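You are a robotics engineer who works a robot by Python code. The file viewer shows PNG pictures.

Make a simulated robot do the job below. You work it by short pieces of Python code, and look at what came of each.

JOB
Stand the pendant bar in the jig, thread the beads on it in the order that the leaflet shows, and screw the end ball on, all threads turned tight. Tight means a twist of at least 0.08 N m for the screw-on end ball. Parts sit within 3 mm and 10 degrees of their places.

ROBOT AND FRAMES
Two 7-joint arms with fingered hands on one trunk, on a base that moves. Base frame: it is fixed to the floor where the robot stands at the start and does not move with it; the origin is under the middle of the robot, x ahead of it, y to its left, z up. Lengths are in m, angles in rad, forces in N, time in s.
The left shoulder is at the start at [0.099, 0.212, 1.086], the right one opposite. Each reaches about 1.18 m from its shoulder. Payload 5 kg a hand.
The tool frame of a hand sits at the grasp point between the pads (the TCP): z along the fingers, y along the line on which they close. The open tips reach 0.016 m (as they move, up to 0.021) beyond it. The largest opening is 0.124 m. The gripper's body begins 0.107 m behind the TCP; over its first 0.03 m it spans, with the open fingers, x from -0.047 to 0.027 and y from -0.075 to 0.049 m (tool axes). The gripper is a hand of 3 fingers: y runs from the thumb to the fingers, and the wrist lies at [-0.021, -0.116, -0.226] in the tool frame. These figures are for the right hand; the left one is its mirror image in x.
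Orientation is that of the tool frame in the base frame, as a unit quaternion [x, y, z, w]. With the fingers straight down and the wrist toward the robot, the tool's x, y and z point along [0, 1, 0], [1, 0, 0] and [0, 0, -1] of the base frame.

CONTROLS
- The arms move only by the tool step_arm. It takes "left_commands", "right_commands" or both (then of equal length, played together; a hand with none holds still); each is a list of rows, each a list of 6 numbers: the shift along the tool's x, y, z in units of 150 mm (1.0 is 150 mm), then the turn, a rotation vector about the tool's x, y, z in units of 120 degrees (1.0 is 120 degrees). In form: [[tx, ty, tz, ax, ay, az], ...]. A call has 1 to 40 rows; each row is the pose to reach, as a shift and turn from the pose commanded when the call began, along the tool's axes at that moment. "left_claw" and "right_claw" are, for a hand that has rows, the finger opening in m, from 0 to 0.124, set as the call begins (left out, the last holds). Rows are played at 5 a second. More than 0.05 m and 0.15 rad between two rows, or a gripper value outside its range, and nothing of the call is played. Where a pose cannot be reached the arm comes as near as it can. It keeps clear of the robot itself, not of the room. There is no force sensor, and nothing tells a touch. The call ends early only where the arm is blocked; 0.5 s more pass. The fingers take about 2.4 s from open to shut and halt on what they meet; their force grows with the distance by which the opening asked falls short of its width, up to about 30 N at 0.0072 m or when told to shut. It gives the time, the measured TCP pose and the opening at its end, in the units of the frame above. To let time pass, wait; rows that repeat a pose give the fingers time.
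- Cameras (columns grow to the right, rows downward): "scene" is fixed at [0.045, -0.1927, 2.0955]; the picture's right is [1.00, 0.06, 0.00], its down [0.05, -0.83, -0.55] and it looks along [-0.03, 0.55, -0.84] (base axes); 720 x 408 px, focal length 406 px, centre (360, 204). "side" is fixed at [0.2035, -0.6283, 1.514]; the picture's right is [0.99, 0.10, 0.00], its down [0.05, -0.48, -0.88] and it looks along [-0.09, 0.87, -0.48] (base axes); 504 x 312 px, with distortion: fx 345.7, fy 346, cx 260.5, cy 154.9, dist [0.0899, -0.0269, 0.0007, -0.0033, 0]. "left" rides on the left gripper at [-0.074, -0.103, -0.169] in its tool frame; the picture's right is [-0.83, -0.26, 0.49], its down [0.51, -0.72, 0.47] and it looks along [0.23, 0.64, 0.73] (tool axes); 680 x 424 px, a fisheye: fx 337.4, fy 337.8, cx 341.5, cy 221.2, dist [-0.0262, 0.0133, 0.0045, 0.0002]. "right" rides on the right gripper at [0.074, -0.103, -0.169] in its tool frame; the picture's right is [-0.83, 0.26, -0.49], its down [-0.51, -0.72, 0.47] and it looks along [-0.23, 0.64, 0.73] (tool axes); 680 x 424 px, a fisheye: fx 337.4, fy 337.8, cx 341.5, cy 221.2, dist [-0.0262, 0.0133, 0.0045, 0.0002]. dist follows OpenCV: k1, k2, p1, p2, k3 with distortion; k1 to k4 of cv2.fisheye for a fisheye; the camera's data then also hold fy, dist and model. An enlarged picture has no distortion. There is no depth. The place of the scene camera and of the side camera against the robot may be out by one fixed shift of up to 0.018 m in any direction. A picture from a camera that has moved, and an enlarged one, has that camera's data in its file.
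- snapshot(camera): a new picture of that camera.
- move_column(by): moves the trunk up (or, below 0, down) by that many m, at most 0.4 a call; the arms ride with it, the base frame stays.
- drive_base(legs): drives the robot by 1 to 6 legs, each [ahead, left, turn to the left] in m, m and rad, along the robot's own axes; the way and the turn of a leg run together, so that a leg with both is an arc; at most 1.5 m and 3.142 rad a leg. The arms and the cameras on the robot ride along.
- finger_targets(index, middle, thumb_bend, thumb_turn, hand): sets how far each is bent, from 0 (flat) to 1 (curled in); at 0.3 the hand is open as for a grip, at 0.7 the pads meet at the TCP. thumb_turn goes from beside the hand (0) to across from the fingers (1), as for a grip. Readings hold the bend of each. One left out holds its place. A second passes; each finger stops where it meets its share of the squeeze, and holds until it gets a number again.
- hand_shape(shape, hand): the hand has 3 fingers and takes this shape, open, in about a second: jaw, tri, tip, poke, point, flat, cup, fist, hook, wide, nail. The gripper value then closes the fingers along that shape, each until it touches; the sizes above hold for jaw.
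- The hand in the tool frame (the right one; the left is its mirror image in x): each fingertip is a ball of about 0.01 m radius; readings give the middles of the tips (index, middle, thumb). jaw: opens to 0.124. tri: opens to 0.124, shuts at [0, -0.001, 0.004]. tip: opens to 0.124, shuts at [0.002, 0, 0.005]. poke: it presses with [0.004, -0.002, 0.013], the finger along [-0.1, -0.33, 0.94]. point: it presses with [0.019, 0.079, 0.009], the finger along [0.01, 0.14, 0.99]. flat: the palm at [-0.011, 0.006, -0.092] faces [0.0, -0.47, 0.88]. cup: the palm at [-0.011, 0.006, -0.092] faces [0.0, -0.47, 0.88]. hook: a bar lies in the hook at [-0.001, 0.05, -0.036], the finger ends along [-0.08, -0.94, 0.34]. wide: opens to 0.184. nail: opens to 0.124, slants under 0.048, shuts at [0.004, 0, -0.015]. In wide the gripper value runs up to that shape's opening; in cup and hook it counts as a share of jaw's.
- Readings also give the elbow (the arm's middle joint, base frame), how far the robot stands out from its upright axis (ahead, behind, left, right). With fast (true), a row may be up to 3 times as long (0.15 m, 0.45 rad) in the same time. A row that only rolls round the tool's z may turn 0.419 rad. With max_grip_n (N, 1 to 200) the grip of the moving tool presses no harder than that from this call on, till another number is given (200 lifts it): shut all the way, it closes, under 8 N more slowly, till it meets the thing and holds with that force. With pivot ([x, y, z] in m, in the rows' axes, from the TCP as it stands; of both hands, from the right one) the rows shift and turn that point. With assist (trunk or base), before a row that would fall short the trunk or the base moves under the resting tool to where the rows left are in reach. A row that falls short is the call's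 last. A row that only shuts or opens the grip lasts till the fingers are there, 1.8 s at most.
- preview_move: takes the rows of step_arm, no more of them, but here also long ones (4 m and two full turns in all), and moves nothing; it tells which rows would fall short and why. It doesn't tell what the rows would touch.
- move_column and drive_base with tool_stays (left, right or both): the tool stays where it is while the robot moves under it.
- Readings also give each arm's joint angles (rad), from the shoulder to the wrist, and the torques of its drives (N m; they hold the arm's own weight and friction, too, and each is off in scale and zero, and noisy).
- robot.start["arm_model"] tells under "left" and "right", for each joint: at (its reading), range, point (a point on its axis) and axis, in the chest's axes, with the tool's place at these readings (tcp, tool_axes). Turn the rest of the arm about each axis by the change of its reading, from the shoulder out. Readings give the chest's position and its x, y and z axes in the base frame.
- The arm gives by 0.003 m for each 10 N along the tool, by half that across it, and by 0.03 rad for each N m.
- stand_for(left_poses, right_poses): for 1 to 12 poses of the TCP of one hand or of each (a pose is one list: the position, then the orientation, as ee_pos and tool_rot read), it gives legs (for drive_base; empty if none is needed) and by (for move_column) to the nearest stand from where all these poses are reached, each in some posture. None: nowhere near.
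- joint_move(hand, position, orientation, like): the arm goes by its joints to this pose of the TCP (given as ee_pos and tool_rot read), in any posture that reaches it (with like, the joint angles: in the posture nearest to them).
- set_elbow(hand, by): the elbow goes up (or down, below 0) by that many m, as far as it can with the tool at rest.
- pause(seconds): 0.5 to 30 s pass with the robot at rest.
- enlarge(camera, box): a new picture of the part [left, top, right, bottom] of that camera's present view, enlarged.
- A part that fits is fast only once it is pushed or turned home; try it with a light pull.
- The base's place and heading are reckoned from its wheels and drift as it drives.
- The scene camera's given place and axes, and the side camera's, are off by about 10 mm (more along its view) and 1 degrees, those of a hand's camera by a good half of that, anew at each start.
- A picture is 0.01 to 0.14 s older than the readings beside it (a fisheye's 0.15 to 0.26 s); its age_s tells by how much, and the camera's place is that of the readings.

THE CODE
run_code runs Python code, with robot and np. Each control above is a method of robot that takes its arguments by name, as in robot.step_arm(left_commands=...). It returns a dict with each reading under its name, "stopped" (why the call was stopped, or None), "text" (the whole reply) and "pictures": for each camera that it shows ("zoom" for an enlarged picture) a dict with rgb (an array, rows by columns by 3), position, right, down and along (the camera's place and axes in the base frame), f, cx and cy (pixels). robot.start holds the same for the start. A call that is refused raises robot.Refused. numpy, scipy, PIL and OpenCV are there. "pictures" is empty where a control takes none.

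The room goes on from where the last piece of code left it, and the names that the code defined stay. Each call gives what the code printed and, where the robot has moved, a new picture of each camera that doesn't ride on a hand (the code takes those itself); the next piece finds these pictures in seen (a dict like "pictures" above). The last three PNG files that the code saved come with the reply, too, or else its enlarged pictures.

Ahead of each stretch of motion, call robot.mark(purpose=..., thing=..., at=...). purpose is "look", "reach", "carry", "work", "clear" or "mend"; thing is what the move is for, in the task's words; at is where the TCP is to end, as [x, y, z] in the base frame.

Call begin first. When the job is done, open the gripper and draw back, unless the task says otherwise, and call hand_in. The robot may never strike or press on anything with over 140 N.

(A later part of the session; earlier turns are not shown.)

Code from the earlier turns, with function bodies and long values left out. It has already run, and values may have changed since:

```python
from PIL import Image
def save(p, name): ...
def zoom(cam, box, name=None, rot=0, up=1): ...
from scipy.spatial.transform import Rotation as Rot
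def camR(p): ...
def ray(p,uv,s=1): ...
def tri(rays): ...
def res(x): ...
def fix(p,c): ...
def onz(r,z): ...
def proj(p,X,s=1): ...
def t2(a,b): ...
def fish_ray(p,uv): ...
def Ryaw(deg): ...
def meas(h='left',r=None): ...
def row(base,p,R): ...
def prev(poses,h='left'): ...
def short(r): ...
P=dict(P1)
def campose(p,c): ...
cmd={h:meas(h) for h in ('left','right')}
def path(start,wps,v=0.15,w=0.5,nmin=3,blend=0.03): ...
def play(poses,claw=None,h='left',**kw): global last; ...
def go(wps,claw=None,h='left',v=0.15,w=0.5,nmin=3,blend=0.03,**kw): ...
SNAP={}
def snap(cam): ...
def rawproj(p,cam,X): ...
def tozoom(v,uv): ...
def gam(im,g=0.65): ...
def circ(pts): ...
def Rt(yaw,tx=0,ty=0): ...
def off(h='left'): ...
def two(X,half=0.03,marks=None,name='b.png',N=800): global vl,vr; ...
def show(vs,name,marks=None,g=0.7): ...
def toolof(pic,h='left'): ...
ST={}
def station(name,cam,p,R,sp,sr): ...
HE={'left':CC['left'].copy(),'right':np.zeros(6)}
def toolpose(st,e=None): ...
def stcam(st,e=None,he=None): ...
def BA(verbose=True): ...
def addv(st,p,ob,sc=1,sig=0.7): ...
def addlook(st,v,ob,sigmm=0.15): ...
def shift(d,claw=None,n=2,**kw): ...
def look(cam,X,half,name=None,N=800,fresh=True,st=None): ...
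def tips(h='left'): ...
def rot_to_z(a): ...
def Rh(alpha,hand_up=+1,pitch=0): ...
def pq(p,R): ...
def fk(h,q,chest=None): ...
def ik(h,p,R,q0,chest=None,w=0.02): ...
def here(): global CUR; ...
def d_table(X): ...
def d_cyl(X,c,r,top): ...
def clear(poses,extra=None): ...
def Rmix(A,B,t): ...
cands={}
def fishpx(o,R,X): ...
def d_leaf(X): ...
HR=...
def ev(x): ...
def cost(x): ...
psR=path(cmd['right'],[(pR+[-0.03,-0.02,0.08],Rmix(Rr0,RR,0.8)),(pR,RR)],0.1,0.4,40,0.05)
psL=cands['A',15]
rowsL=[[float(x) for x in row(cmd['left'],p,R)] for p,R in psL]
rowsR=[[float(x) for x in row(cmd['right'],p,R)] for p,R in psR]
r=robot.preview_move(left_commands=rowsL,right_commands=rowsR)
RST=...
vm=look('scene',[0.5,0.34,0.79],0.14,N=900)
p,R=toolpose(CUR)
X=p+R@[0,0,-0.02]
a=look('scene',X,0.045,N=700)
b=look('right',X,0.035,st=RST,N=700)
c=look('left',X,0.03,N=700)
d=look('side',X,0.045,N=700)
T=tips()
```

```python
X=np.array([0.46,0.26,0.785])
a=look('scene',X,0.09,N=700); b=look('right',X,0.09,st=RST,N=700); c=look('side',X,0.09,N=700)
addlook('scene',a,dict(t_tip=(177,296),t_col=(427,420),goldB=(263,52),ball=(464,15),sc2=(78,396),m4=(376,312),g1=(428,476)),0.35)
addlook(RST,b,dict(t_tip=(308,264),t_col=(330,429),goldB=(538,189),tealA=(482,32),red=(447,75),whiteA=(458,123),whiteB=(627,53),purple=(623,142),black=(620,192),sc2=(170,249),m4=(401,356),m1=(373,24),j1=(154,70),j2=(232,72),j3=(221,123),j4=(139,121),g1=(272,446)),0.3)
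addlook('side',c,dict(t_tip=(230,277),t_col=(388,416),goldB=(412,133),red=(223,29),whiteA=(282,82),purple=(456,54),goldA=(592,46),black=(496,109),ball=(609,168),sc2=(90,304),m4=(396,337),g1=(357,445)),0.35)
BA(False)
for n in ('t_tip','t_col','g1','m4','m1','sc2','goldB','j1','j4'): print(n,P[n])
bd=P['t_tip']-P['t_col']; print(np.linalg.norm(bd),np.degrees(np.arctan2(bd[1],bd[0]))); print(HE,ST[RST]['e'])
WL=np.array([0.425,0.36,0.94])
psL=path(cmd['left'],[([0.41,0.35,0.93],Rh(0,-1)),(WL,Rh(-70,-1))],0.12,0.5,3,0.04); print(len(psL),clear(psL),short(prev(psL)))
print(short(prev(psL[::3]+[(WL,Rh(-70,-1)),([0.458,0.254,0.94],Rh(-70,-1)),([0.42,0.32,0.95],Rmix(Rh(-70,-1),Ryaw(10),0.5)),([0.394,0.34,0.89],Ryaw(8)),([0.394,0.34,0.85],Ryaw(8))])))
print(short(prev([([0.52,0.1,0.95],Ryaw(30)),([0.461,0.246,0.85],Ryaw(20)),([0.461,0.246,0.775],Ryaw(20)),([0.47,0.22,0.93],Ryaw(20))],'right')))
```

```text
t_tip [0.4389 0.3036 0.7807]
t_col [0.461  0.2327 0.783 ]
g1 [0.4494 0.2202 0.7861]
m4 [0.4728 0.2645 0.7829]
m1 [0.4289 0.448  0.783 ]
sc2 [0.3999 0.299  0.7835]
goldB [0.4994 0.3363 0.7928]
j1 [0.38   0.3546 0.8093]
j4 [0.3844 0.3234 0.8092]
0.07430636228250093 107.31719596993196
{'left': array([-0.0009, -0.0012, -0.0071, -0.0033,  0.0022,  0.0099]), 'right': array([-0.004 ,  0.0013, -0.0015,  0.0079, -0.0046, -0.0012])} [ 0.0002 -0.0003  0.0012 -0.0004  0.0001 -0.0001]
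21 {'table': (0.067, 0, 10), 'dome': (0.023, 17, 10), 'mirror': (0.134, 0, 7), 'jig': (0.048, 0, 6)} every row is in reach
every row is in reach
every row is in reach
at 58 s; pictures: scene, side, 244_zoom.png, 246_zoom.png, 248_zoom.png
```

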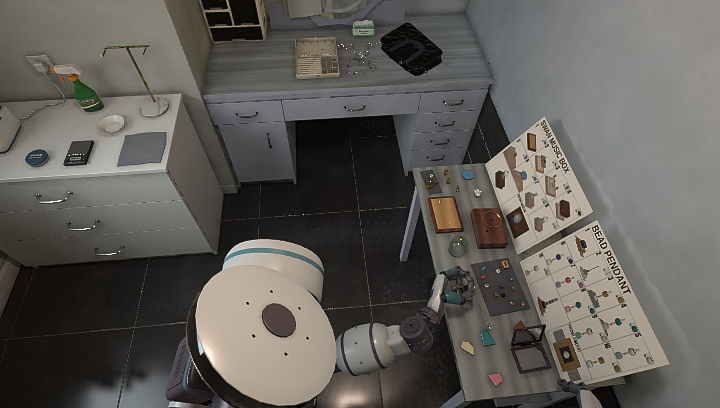

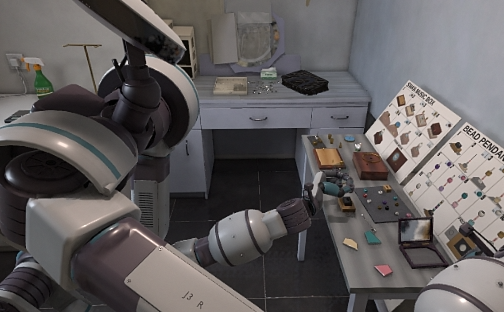

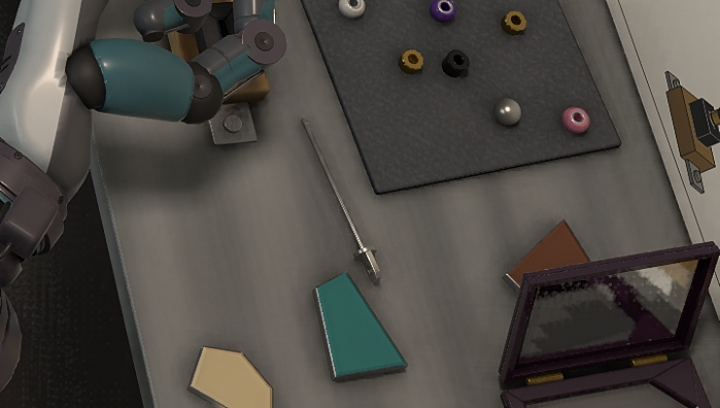

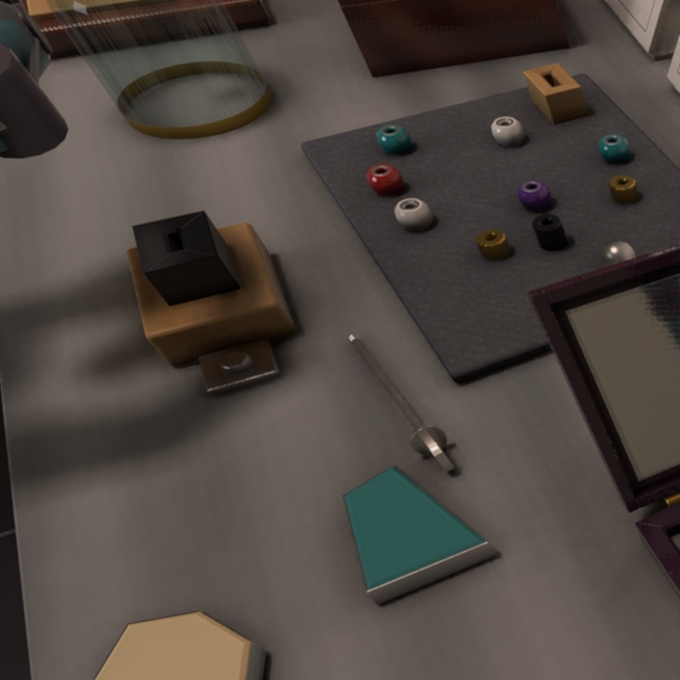

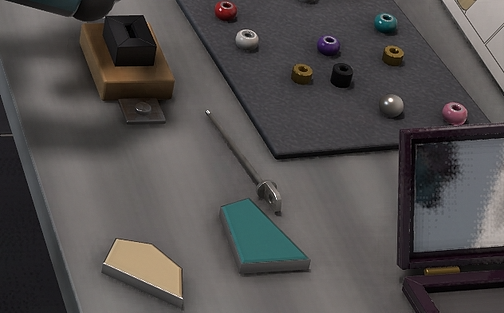

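```python
robot.mark(purpose='mend',thing='pendant bar',at=[0.457,0.247,0.805])
last=robot.hand_shape(shape='tri',hand='left'); print(last['left_fingertips'],last['left_bend'])
last=robot.hand_shape(shape='nail',hand='right'); print(last['right_fingertips'])
bd=(P['t_tip']-P['t_col']); bd/=np.linalg.norm(bd); yawb=np.degrees(np.arctan2(bd[1],bd[0]))-90
G=P['t_col']+0.0155*bd; print(G,yawb)
RgR=Rt(yawb,-2); midR=np.array([0.004,0,-0.015])
pgR=np.r_[(G-RgR@midR)[:2],0.80]
WL=np.array([0.425,0.36,0.955])
def pad(ps,n,front=None): return ([front]*(n-len(ps))+ps) if front is not None else ps+[ps[-1]]*(n-len(ps))
psL=path(cmd['left'],[([0.41,0.35,0.94],Rh(0,-1)),(WL,Rh(yawb-90,-1))],0.12,0.5,3,0.04)
psR=path(cmd['right'],[([0.55,0.02,0.95],Rmix(cmd['right'][1],RgR,0.4)),(pgR+[0,-0.02,0.13],RgR),(pgR,RgR)],0.11,0.5,3,0.05)
print(len(psL),len(psR),clear(psL))
psL=pad(psL,len(psR))
def both(psL,psR,dry=False,**kw):
    global last
    rowsL=[[float(x) for x in row(cmd['left'],p,R)] for p,R in psL]; rowsR=[[float(x) for x in row(cmd['right'],p,R)] for p,R in psR]
    r=robot.preview_move(left_commands=rowsL,right_commands=rowsR)
    if 'short' in r['text'] or dry: print(r['text']); return False
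    last=robot.step_arm(left_commands=rowsL,right_commands=rowsR,**kw)
    cmd['left']=psL[-1]; cmd['right']=psR[-1]
    for h in ('left','right'): print(h,'t',last['clock'],last['stopped'],meas(h)[0],(meas(h)[0]-cmd[h][0])*1000,last[h+'_finger_gap'],last[h+'_fingertips'])
    if 'short' in last['text'] or last['stopped']: print(last['text'])
    return True
print('right clearance',min((np.min([d_leaf(p+HR[:,:3]@R.T),d_cyl(p+HR[:15,:3]@R.T,[0.567,0.2],0.055,0.865).min()*np.ones(len(HR))],0)-0.02).min() for p,R in psR))
both(psL,psR,left_claw=0.002,right_claw=0.012)
OFFR=np.zeros(3)
def hereR():
    global RST
    RST='R%d'%len(ST); pc,Rc=toolof(snap('right'),'right'); pm,Rm=meas('right')
    R=Rot.from_matrix([Rc,Rm]).mean().as_matrix(); p=0.33*pc+0.33*pm+0.34*(cmd['right'][0]+OFFR)
    station(RST,'right',p,R,0.0007,0.0012); print(RST,'tool at',p,'read-cmd',((pc+pm)/2-cmd['right'][0])*1000); return p,R
def tipsR():
    p,R=toolpose(RST); return [p+R@np.array(t) for t in last['right_fingertips']]
here(); hereR()
T=tipsR(); vr=look('right',G+[0,0,0.01],0.06,st=RST); vs=look('side',G+[0,0,0.01],0.06); show([vr,vs],'a.png',[T[0],T[2],P['t_col'],P['t_tip'],P['m4'],P['g1']])
T=tips(); vl=look('left',np.mean(T,0),0.035); v2=look('side',np.mean(T,0),0.035); show([vl,v2],'b.png',T)
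```

```text
[[-0.0108, 0.068, 0.0055], [0.0132, 0.0664, 0.0067], [-0.0004, -0.0694, 0.0032]] [0.31, 0.33, 0.33, 0.98]
[[0.0006, 0.0704, 0.0025], [-0.0144, -0.004, -0.0515], [0.0003, -0.0718, 0.0026]]
[0.4564 0.2474 0.7826] 17.31719596993196
22 29 {'table': (0.068, 0, 10), 'dome': (0.037, 16, 10), 'mirror': (0.134, 0, 7), 'jig': (0.049, 0, 6)}
right clearance 0.006821657860547361
left t 66.4 None [0.4238 0.3617 0.9556] [-1.2  1.7  0.6] 0.0082 [[-0.0113, 0.0064, 0.0054], [0.0124, 0.0057, 0.0057], [0.0009, -0.0259, 0.0032]]
right t 66.4 None [0.4591 0.2434 0.7994] [ 0.9882 -0.3857 -0.6   ] 0.0108 [[0.0047, 0.0156, -0.0135], [-0.0136, -0.0048, -0.0562], [0.003, -0.0168, -0.0153]]
L23 tool at [0.4224 0.3599 0.9557] read-cmd [-2.2391  0.7384  0.4621]
R24 tool at [0.4589 0.2437 0.7996] read-cmd [ 1.2399 -0.1494 -0.6515]
at 67 s; pictures: scene, side, a.png, b.png
```

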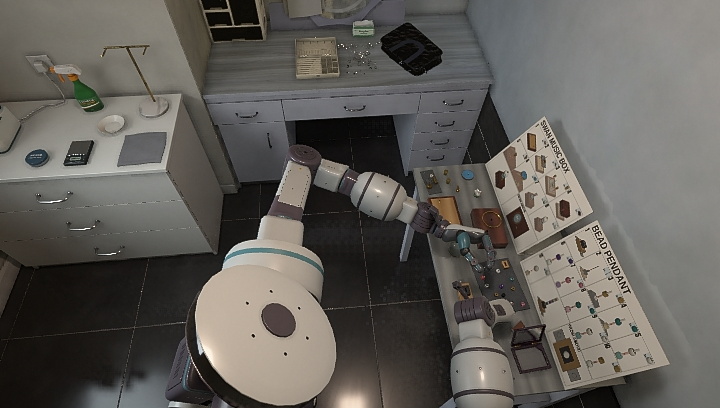

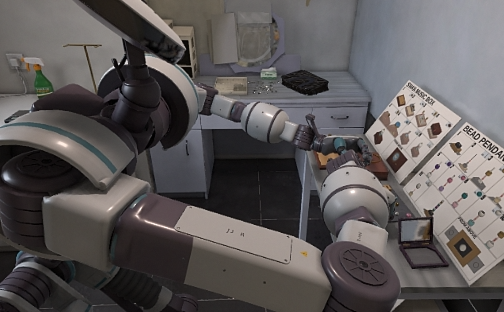

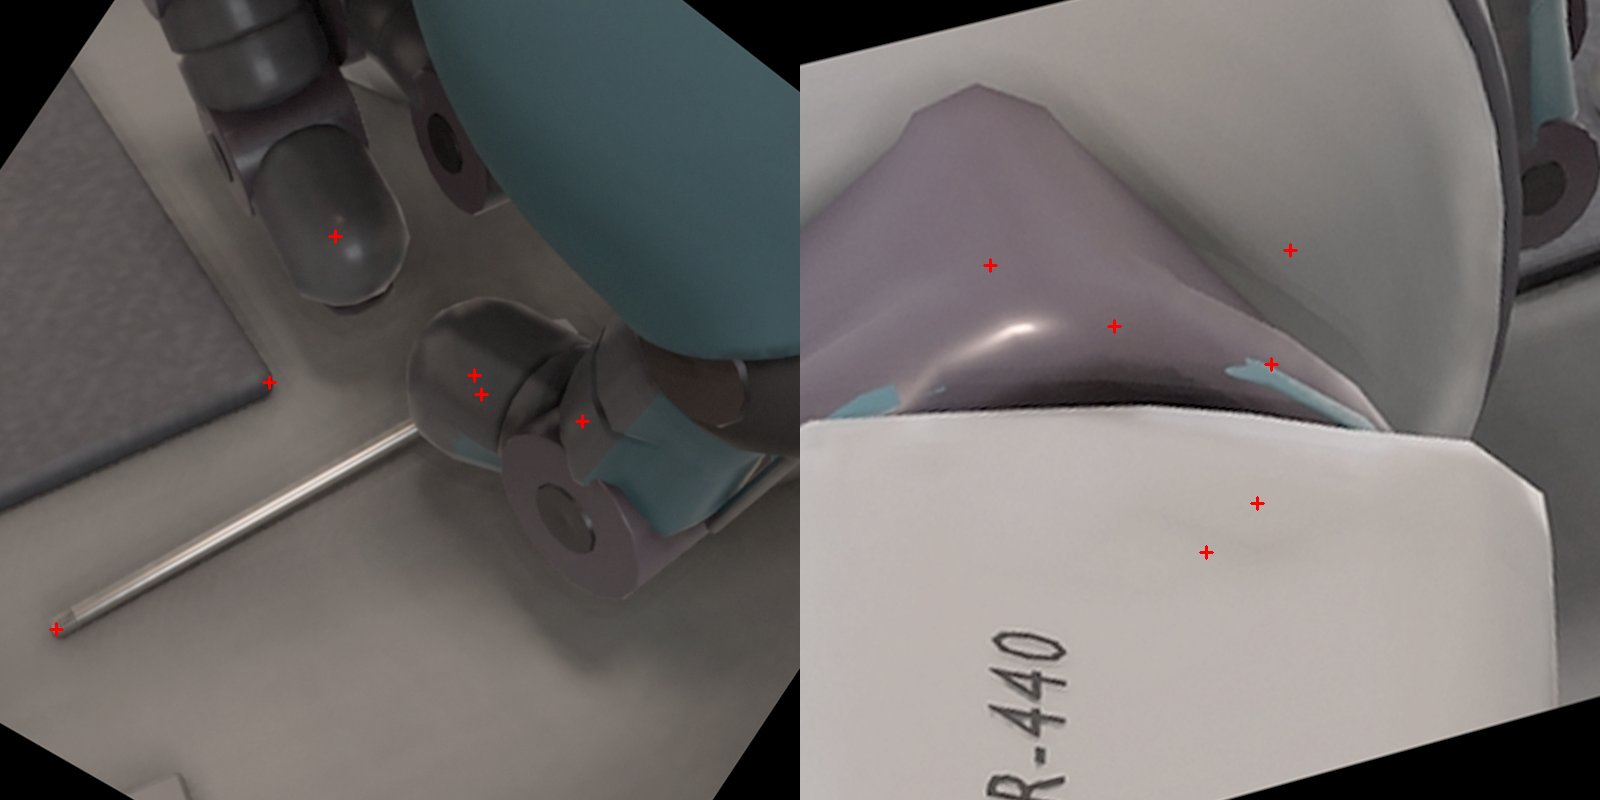

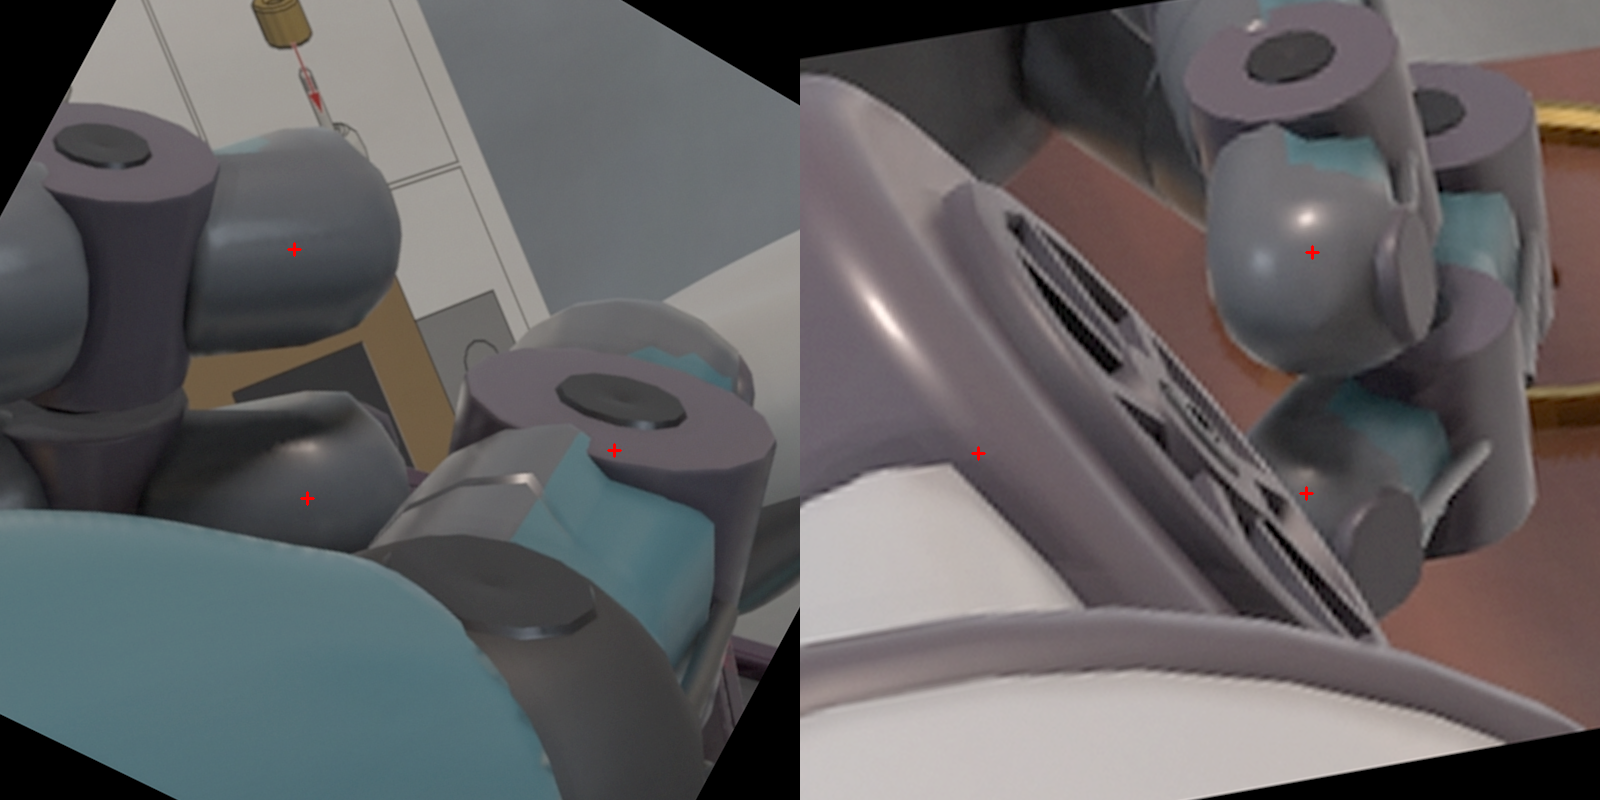

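```python
p,R=cmd['right']
go([(p+0.0012*bd+[0,0,-0.012],R),(p+0.0012*bd+[0,0,-0.0225],R)],h='right',v=0.04,blend=0.005)
OFFR=np.array([0.001,-0.0002,-0.0005])
hereR(); print(last['right_joint torques'])
T=tipsR(); vr=look('right',G+[0,0,0.004],0.05,st=RST,N=1000); show([vr],'a.png',[T[0],T[2],P['t_col'],P['t_tip'],P['m4'],P['g1'],G]); print(T)
```

```text
t 67.8 stopped None pos [0.4563 0.2461 0.777 ] err mm [-1.4548  1.1693 -0.4619] rot err mrad [-1.3262  1.8032  1.5387] gap 0.0108 tips [[0.0047, 0.0156, -0.0135], [-0.0136, -0.0048, -0.0562], [0.003, -0.0168, -0.0153]]
R25 tool at [0.4574 0.2457 0.7769] read-cmd [-1.0898  1.2276 -0.5203]
[33.54, -5.55, 12.73, 1.7, -0.88, 0.67, 0.02]
[array([0.4704, 0.2547, 0.791 ]), array([0.455 , 0.2307, 0.833 ]), array([0.44  , 0.2434, 0.7917])]
at 68 s; pictures: scene, side, a.png
```

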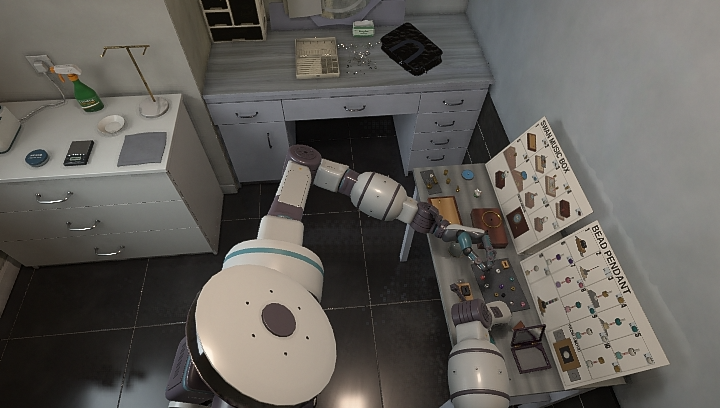

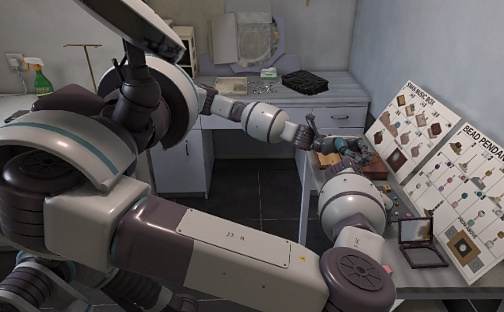

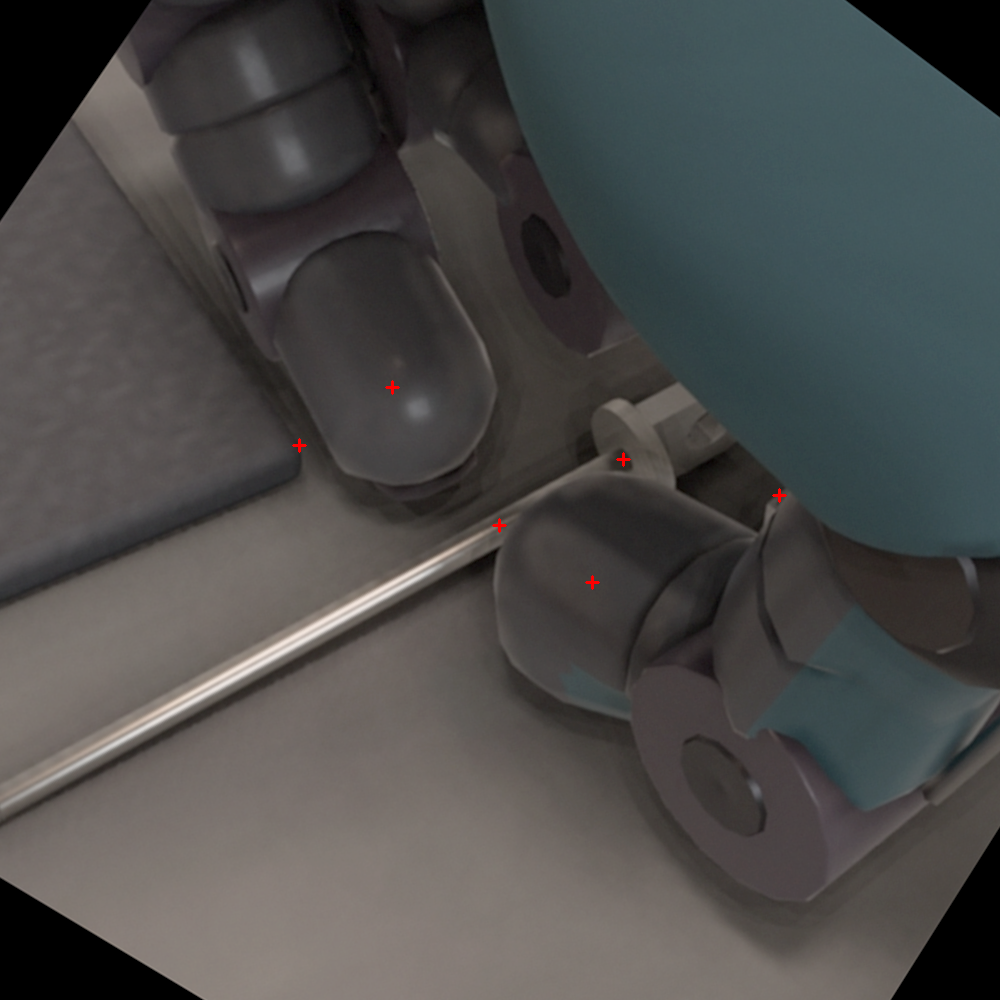

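```python
p,R=cmd['right']
play([(p+[0,0,-0.003],R)],h='right'); print(last['right_joint torques'])
play([cmd['right']]*4,h='right',claw=0.0,max_grip_n=5); print(last['right_joint torques'])
hereR(); T=tipsR(); v0=look('right',G+[0,0,0.004],0.05,st=RST,N=700)
p,R=cmd['right']
play([(p+[0,0,0.008*i],R) for i in (1,2,3)],h='right')
hereR(); T=tipsR(); vr=look('right',G+[0,0,0.024]+0.02*bd,0.06,st=RST,N=700); show([v0,vr],'a.png',[P['t_col'],P['t_tip'],G])
```

```text
t 68.3 stopped None pos [0.4585 0.2461 0.7755] err mm [0.7452 1.1693 1.0381] rot err mrad [1.469  2.2289 1.5874] gap 0.0108 tips [[0.0047, 0.0156, -0.0135], [-0.0136, -0.0048, -0.0562], [0.003, -0.0168, -0.0153]]
[33.98, -6.3, 12.25, 1.1, -0.83, 0.65, -0.07]
t 69.6 stopped None pos [0.4588 0.2458 0.7753] err mm [1.0452 0.8693 0.8381] rot err mrad [1.469  2.2289 1.5874] gap 0.0 tips [[0.0069, 0.0084, -0.0145], [-0.0125, -0.004, -0.0608], [0.003, -0.0092, -0.0174]]
[33.71, -6.34, 12.12, 1.05, -0.79, 0.58, -0.12]
R26 tool at [0.4581 0.2454 0.7748] read-cmd [0.0624 0.7581 0.7868]
t 70.6 stopped None pos [0.4577 0.2446 0.7974] err mm [-0.0548 -0.3307 -1.0619] rot err mrad [-1.3262  1.8032  1.5387] gap 0.0 tips [[0.0063, 0.0069, -0.0147], [-0.0133, -0.0039, -0.0686], [0.003, -0.0092, -0.0174]]
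R27 tool at [0.4582 0.2446 0.7973] read-cmd [ 0.2165 -0.4675 -1.5071]
at 71 s; pictures: scene, side, a.png
```

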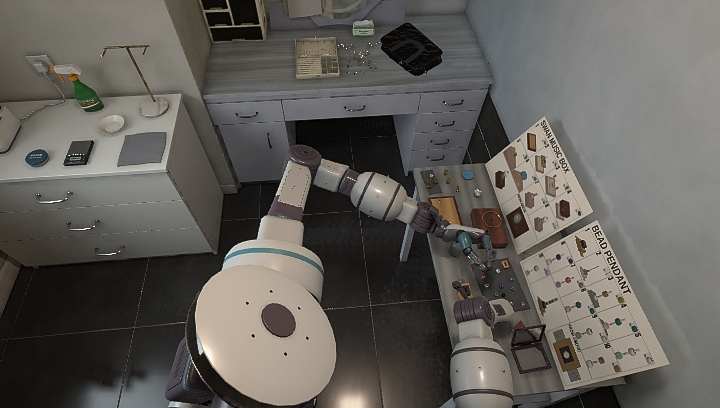

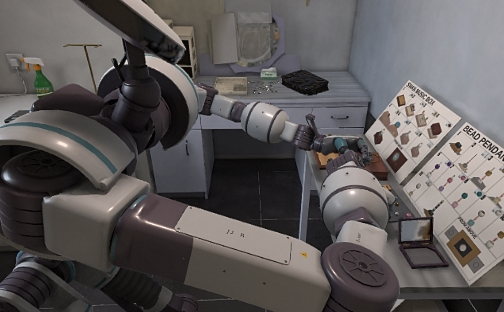

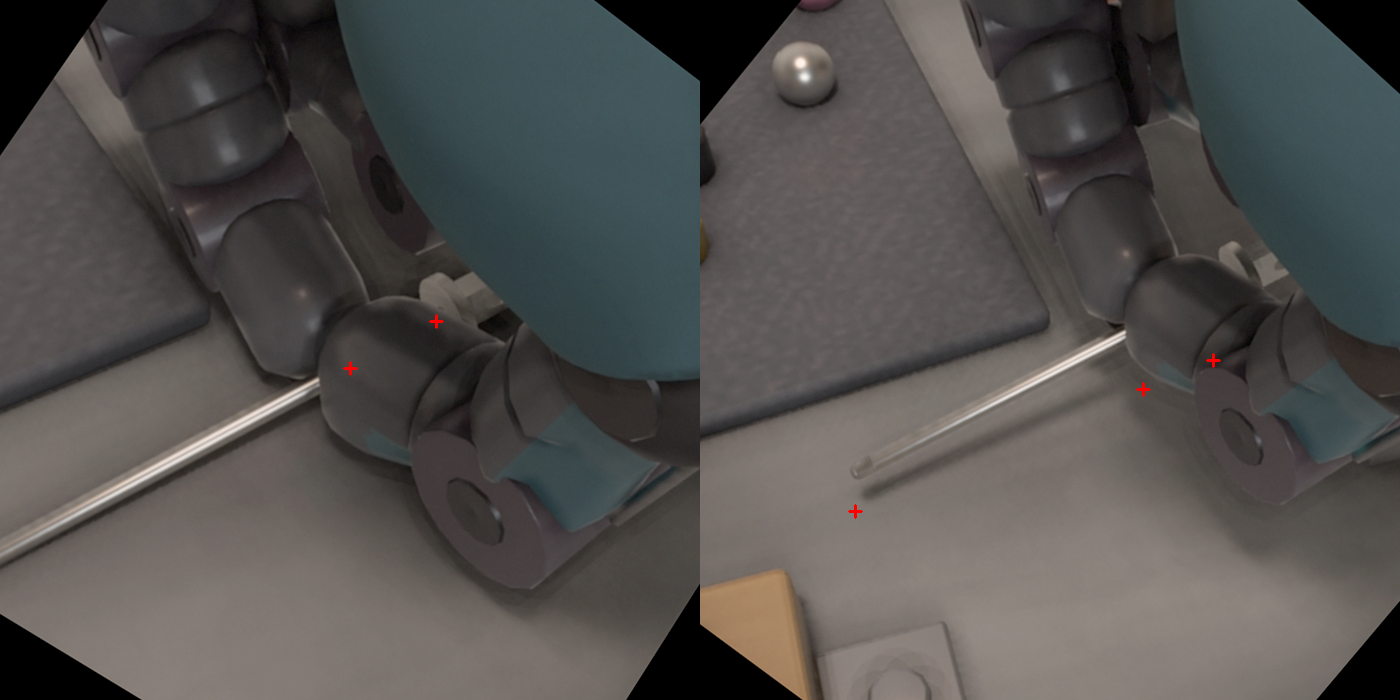

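```python
robot.mark(purpose='mend',thing='pendant bar',at=[0.463,0.228,0.945])
last=robot.hand_shape(shape='tip',hand='left')
Rho=Rt(yawb,0,0)
# pitch the right hand so that its +x (rod tip) side rises by 7 degrees
Rho=Rho@Rot.from_euler('y',7,degrees=True).as_matrix(); print(Rho[:,0])
pho=np.array([0.463,0.228,0.945])
psR=path(cmd['right'],[(cmd['right'][0]+[0,0,0.05],cmd['right'][1]),(pho,Rho)],0.08,0.3,3,0.04)
pl,Rl=cmd['left']
psL=path(cmd['left'],[(pl+0.035*Rl[:,2],Rl)],0.05,0.3,len(psR))
both(psL,psR,left_claw=0.016)
OFF=np.array([-0.002,0.0005,0.0005])
here(); hereR()
p,R=toolpose(RST); X=p+R@[0.04,0,-0.008]
T=tips()
vl=look('left',X,0.06,N=700); vr=look('right',X,0.06,st=RST,N=700); vs=look('scene',X,0.06,N=700); show([vl,vr],'a.png',[T[0],T[2]]); show([vs],'b.png',[T[0],T[2]])
```

```text
[-0.2954  0.9476  0.1219]
left t 74.6 None [0.435 0.326 0.956] [-0.4181 -0.5865  1.    ] 0.0164 [[-0.002, 0.0174, 0.0055], [0.0124, -0.0038, -0.0568], [0.0007, -0.0192, 0.0037]]
right t 74.6 None [0.4621 0.228  0.9462] [-0.9  0.   1.2] 0.0 [[0.0069, 0.0071, -0.0148], [-0.0132, -0.0035, -0.0691], [0.003, -0.0092, -0.0174]]
L28 tool at [0.4336 0.3264 0.9559] read-cmd [-1.5458 -0.8483  1.2471]
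R29 tool at [0.4627 0.2279 0.9449] read-cmd [-0.9536  0.0227  0.1602]
at 75 s; pictures: scene, side, a.png, b.png
```

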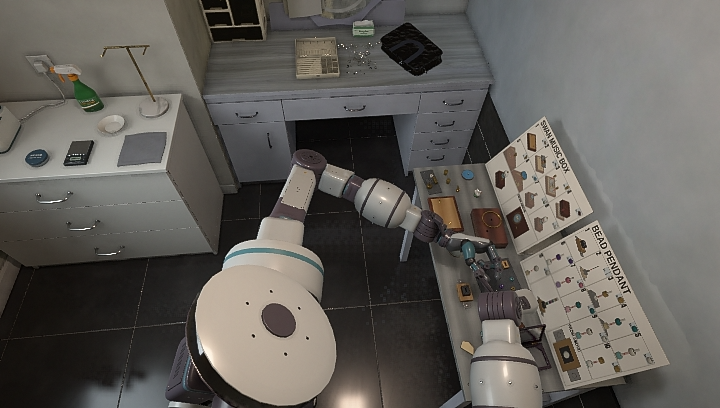

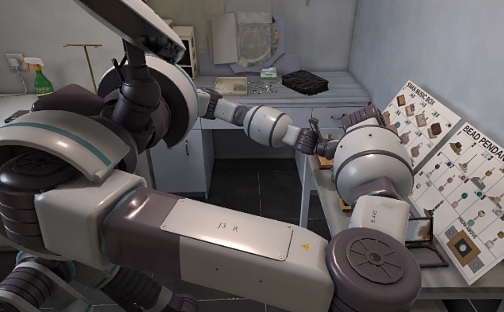

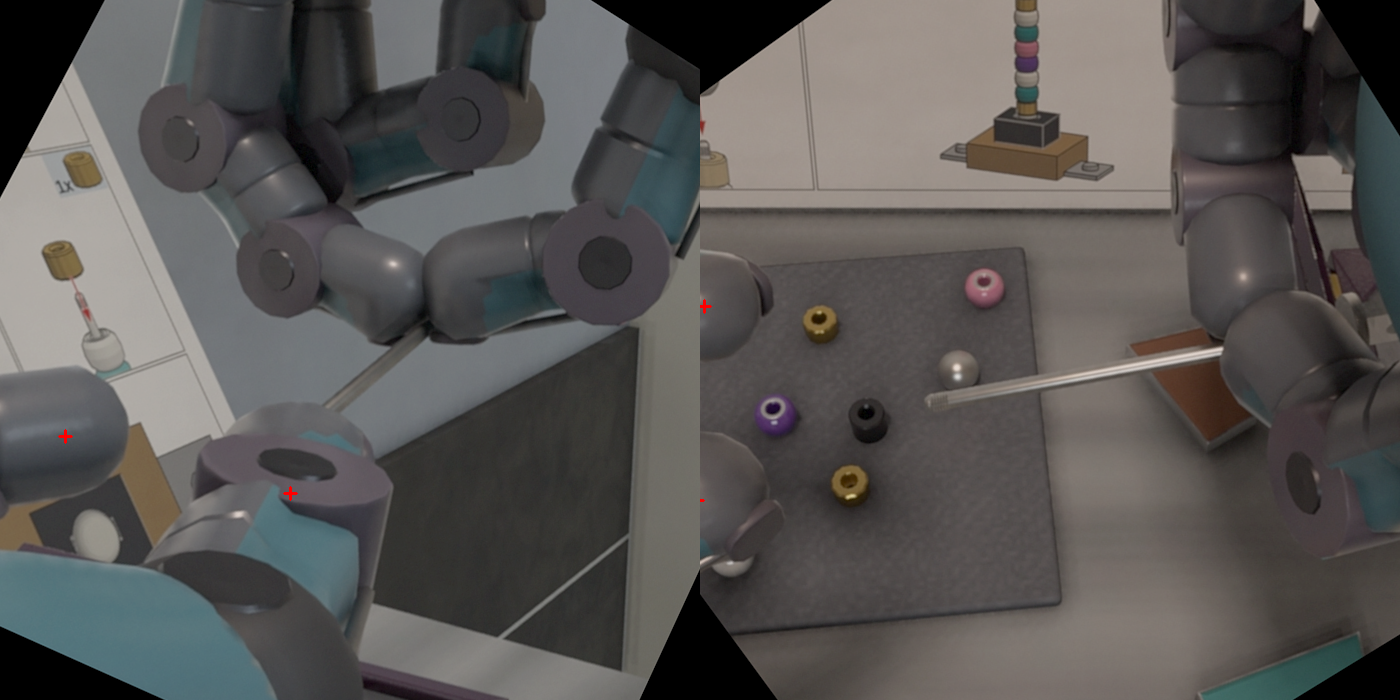

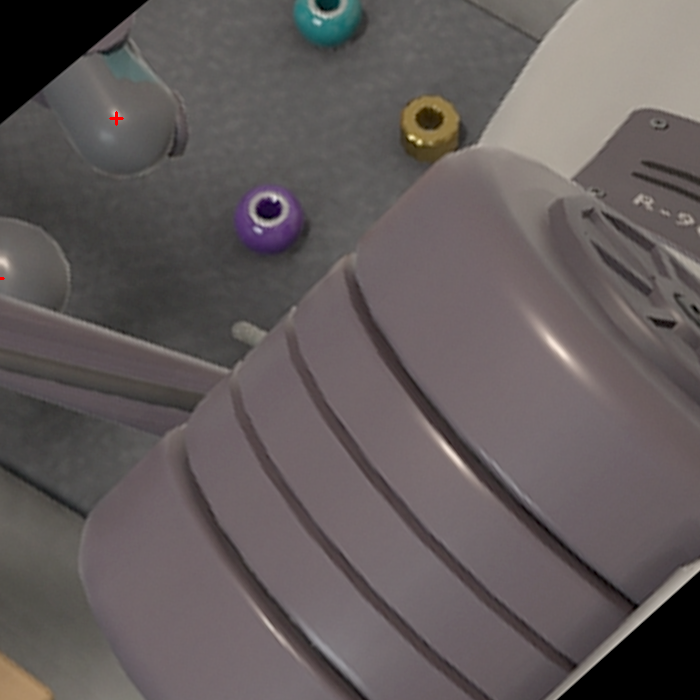

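```python
def plane(v,a,b):
    o,d1=ray(v,a); _,d2=ray(v,b); n=np.cross(d1,d2); return o,n/np.linalg.norm(n)
def hit(r,pl):
    o,d=r; return o+d*((pl[0]-o)@pl[1])/(d@pl[1])
pl_=plane(vl,(335,402),(425,332))
A=hit(ray(vr,(226,402)),pl_); B=hit(ray(vr,(520,355)),pl_); print(A,B,(A-B)/np.linalg.norm(A-B),np.linalg.norm(A-B))
print('scene check',proj(vs,A))
T=tips(); print(T, (T[0]+T[2])/2)
vl2=look('left',(A+3*B)/4,0.025); vr2=look('right',(A+B)/2+[0,0.02,0],0.055,st=RST); show([vl2,vr2],'a.png',[A,B,(A+B)/2,T[0],T[2]])
```

```text
[0.4409 0.2849 0.953 ] [0.4556 0.2358 0.9557] [-0.2878  0.9562 -0.0525] 0.05134159122529325
scene check [227.6055 323.3595]
[array([0.4519, 0.3264, 0.9578]), array([0.413 , 0.3794, 0.9434]), array([0.4164, 0.3171, 0.9552])] [0.4342 0.3218 0.9565]
at 75 s; pictures: a.png
```

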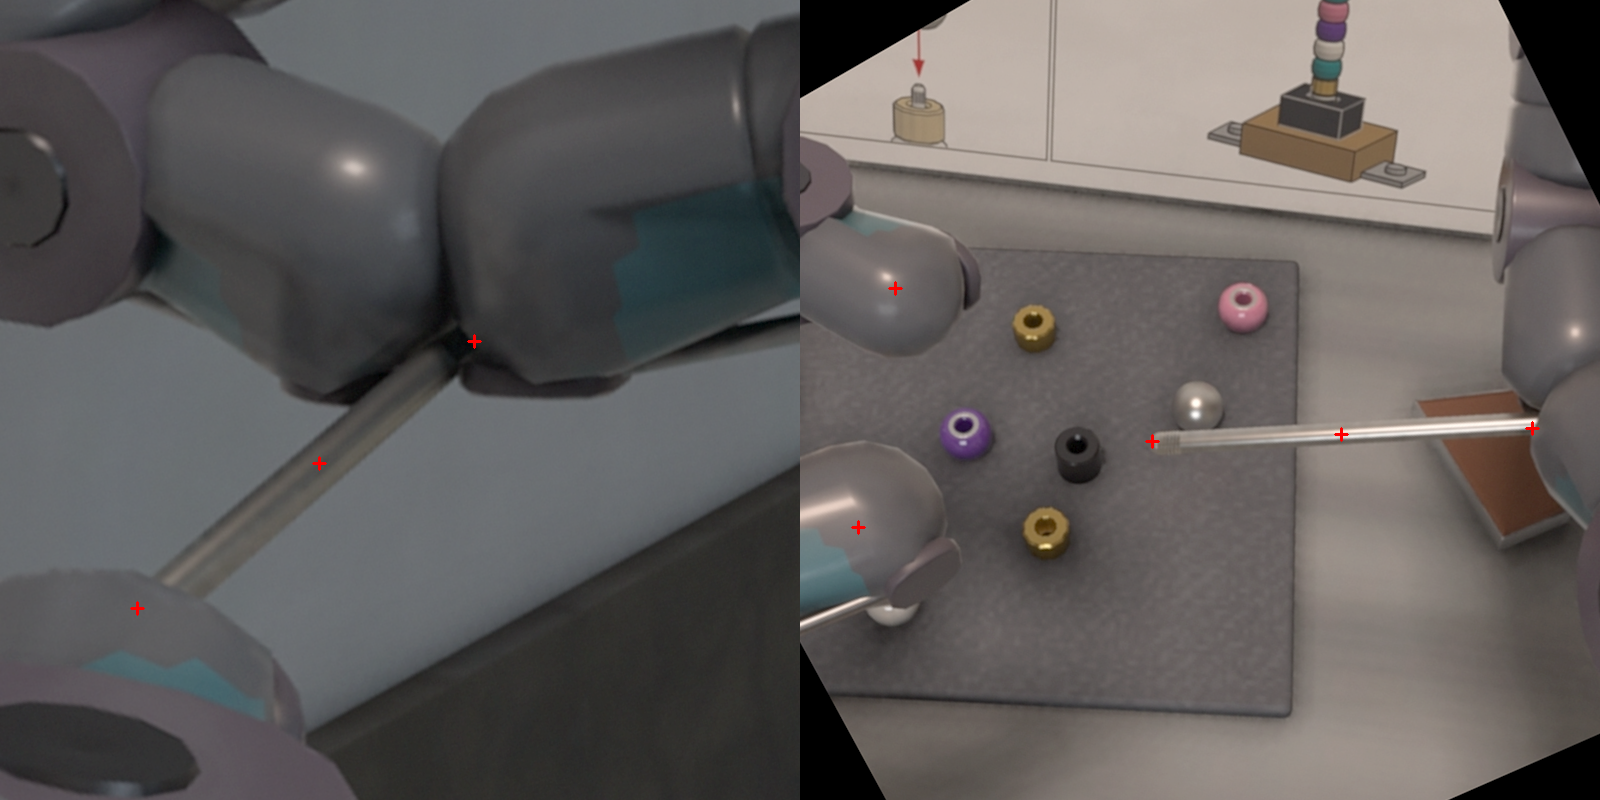

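```python
pl_=plane(vl2,(180,588),(435,362))
A=hit(ray(vr2,(353,442)),pl_); B=hit(ray(vr2,(725,427)),pl_); d=(B-A)/np.linalg.norm(B-A); print(A,B,d)
def Rz_(z,xhint):
    x=np.array(xhint,float); x-=z*(x@z); x/=np.linalg.norm(x); return np.array([x,np.cross(z,x),z]).T
RL=Rz_(d,[0,0,-1])@Rot.from_euler('x',-4,degrees=True).as_matrix()
PIN=np.array([-0.0017,0.0,0.0048])
pL=A+0.022*d-RL@PIN
OFF=toolpose(CUR)[0]-cmd['left'][0]; dRo=toolpose(CUR)[1]@cmd['left'][1].T; print(OFF,Rot.from_matrix(dRo).as_rotvec())
go([(pL-OFF-0.035*d,RL),(pL-OFF,RL)],claw=0.009,v=0.05,w=0.3,blend=0.015)
here(); hereR(); T=tips()
X=A+0.022*d
vl2=look('left',X,0.03); vr2=look('right',X,0.03,st=RST); show([vl2,vr2],'a.png',[A,B,X,T[0],T[2]])
```

```text
[0.4419 0.2853 0.951 ] [0.4547 0.237  0.957 ] [ 0.2542 -0.9596  0.1206]
[-0.0018 -0.0002  0.0009] [-0.0031  0.0021  0.0018]
t 76.9 stopped None pos [0.4453 0.2683 0.9523] err mm [-2.4822 -0.3508  1.8344] rot err mrad [-0.4607 -1.7877 -1.4568] gap 0.0079 tips [[-0.0026, 0.0143, 0.0058], [0.0124, -0.0038, -0.0568], [0.0, -0.0144, 0.0038]]
L30 tool at [0.4455 0.2685 0.9522] read-cmd [-2.7946 -0.2001  2.6513]
R31 tool at [0.4626 0.228  0.9449] read-cmd [-1.0494  0.1727  0.1686]
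at 77 s; pictures: scene, side, a.png
```

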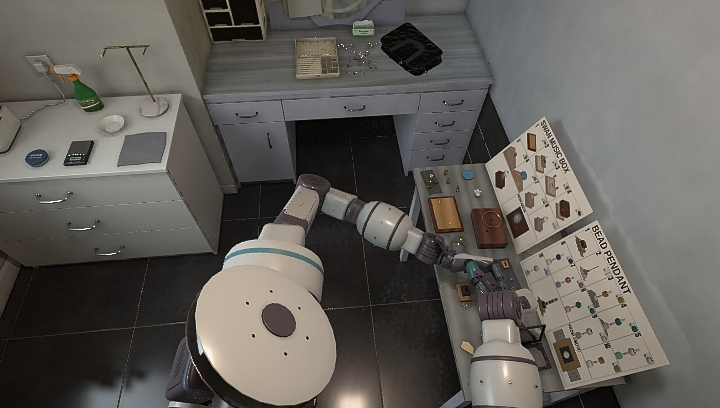

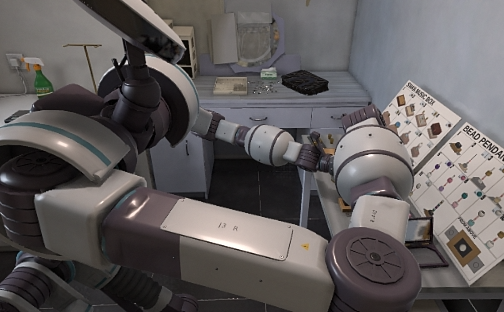

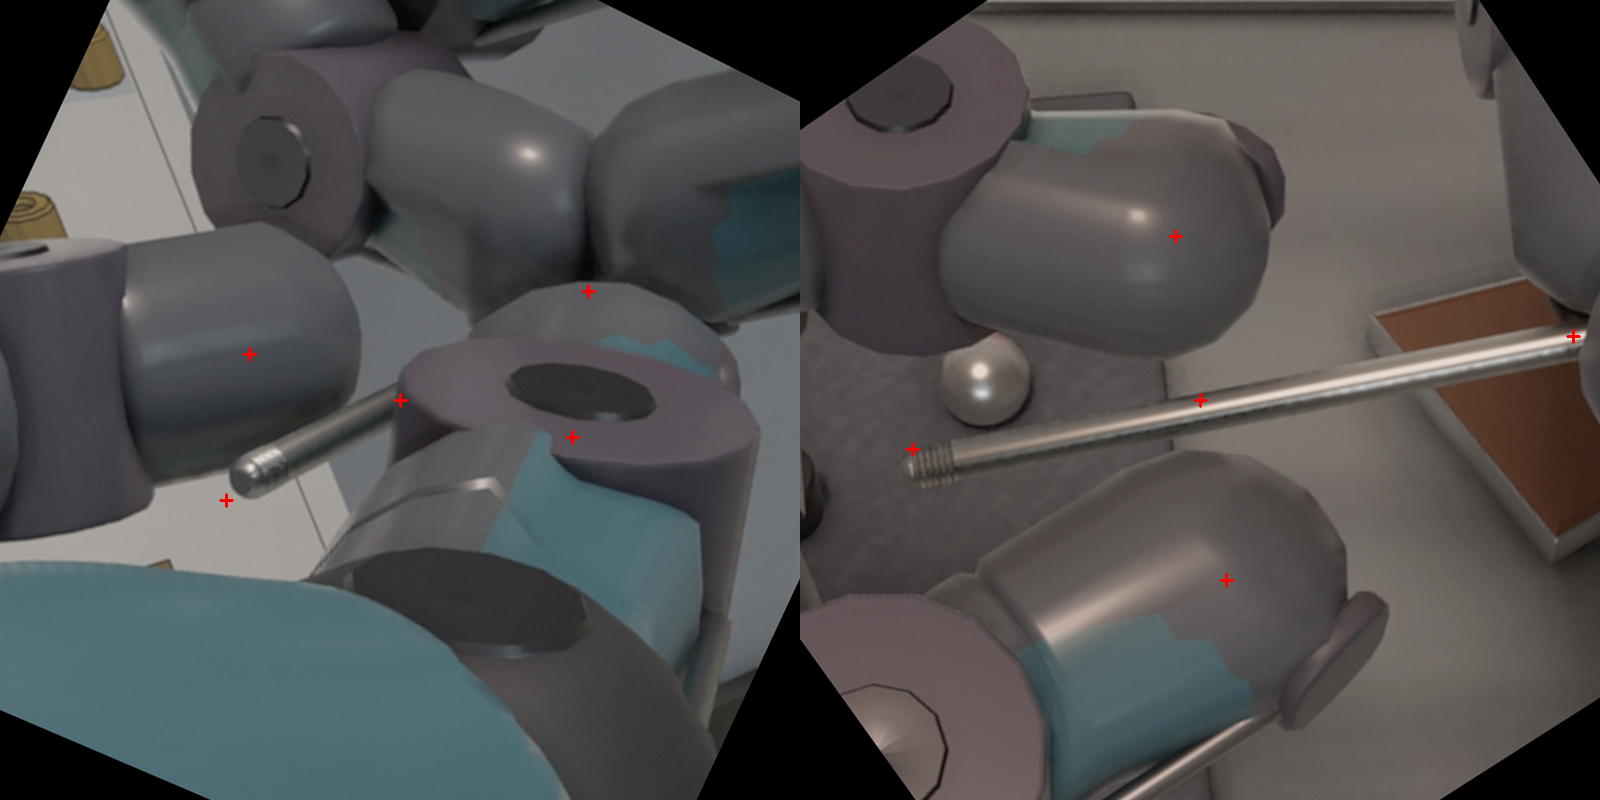

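```python
il=circ([(262,224),(310,242),(345,282),(360,335),(352,390)]); tl=circ([(470,332),(520,292),(600,281),(680,305),(725,350)])
ir=circ([(425,125),(462,180),(468,250),(445,315),(395,350),(345,357),(370,110)]); tr=circ([(400,450),(470,465),(525,510),(546,560),(546,600),(345,462)])
print(il,tl,ir,tr)
def tri2(r1,r2):
    X=tri([r1,r2]); return X,np.linalg.norm(np.cross(X-r1[0],r1[1]))*2000
I,e=tri2(ray(vl2,il[0]),ray(vr2,ir[0])); print(I,e)
Th,e=tri2(ray(vl2,tl[0]),ray(vr2,tr[0])); print(Th,e)
A,e=tri2(ray(vl2,(244,481)),ray(vr2,(104,469))); print(A,e)
pl_=plane(vl2,(244,481),(395,402))
A1=hit(ray(vr2,(104,469)),pl_); B=hit(ray(vr2,(773,342)),pl_); d=(B-A1)/np.linalg.norm(B-A1); print(A1,B,d)
p,R=toolpose(CUR)
for nm,X in (('I',I),('T',Th),('A',A1),('B',B)): print(nm,R.T@(X-p)*1000)
M=Th+(I-Th)*(0.5+0.0008/np.linalg.norm(I-Th)); Q=A1+d*((M-A1)@d); print('rod - pinch (tool mm)',R.T@(Q-M)*1000,'depth',(M-A1)@d,'angle',np.degrees(np.arcsin(d@(I-Th)/np.linalg.norm(I-Th))))
```

```text
(array([240.4704, 342.1763]), np.float64(120.75694937388447)) (array([589.7713, 442.4467]), np.float64(163.7568275304448)) (array([347.4641, 231.3692]), np.float64(126.39353720437173)) (array([407.1506, 589.4546]), np.float64(140.70280360779643))
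[0.4598 0.2698 0.9569] 0.37811373924286307
[0.4313 0.2612 0.9532] 1.3017001965367805
[0.4394 0.2854 0.9527] 0.5486517866064351
[0.4387 0.285  0.9534] [0.4547 0.237  0.9562] [ 0.3143 -0.9477  0.0558]
I [-4.3542 13.9172  3.887 ]
T [ -0.6183 -15.8033   2.4545]
A [ -3.3314  -1.0834 -17.6032]
B [-0.0216 -1.448  33.0195]
rod - pinch (tool mm) [ 0.6121 -1.0827 -0.0478] depth 0.02080917931582546 angle 1.8575272700365668
at 77 s; pictures: none, as the robot has not moved
```

```python
p,R=cmd['left']
play([(p+R@[0.0009,-0.0009,0],R)])
play([cmd['left']]*4,claw=0.0,max_grip_n=2)
here(); T=tips()
X=A1+0.022*d
vl2=look('left',X,0.03); vr2=look('right',X,0.03,st=RST); show([vl2,vr2],'a.png',[A1,B,X,T[0],T[2]])
```

```text
t 77.4 stopped None pos [0.445  0.2668 0.9511] err mm [-1.958  -1.4558  1.5203] rot err mrad [-0.4607 -1.7877 -1.4568] gap 0.0079 tips [[-0.0026, 0.0143, 0.0058], [0.0124, -0.0038, -0.0568], [0.0, -0.0144, 0.0038]]
t 78.6 stopped None pos [0.4452 0.2668 0.9511] err mm [-1.758  -1.4558  1.5203] rot err mrad [-0.4607 -1.7877 -1.4568] gap 0.0 tips [[-0.0032, 0.0104, 0.0061], [0.0126, -0.0043, -0.0607], [-0.0005, -0.0101, 0.0022]]
L32 tool at [0.4447 0.2672 0.9512] read-cmd [-2.7363 -1.9648  2.4231]
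at 79 s; pictures: scene, side, a.png
```

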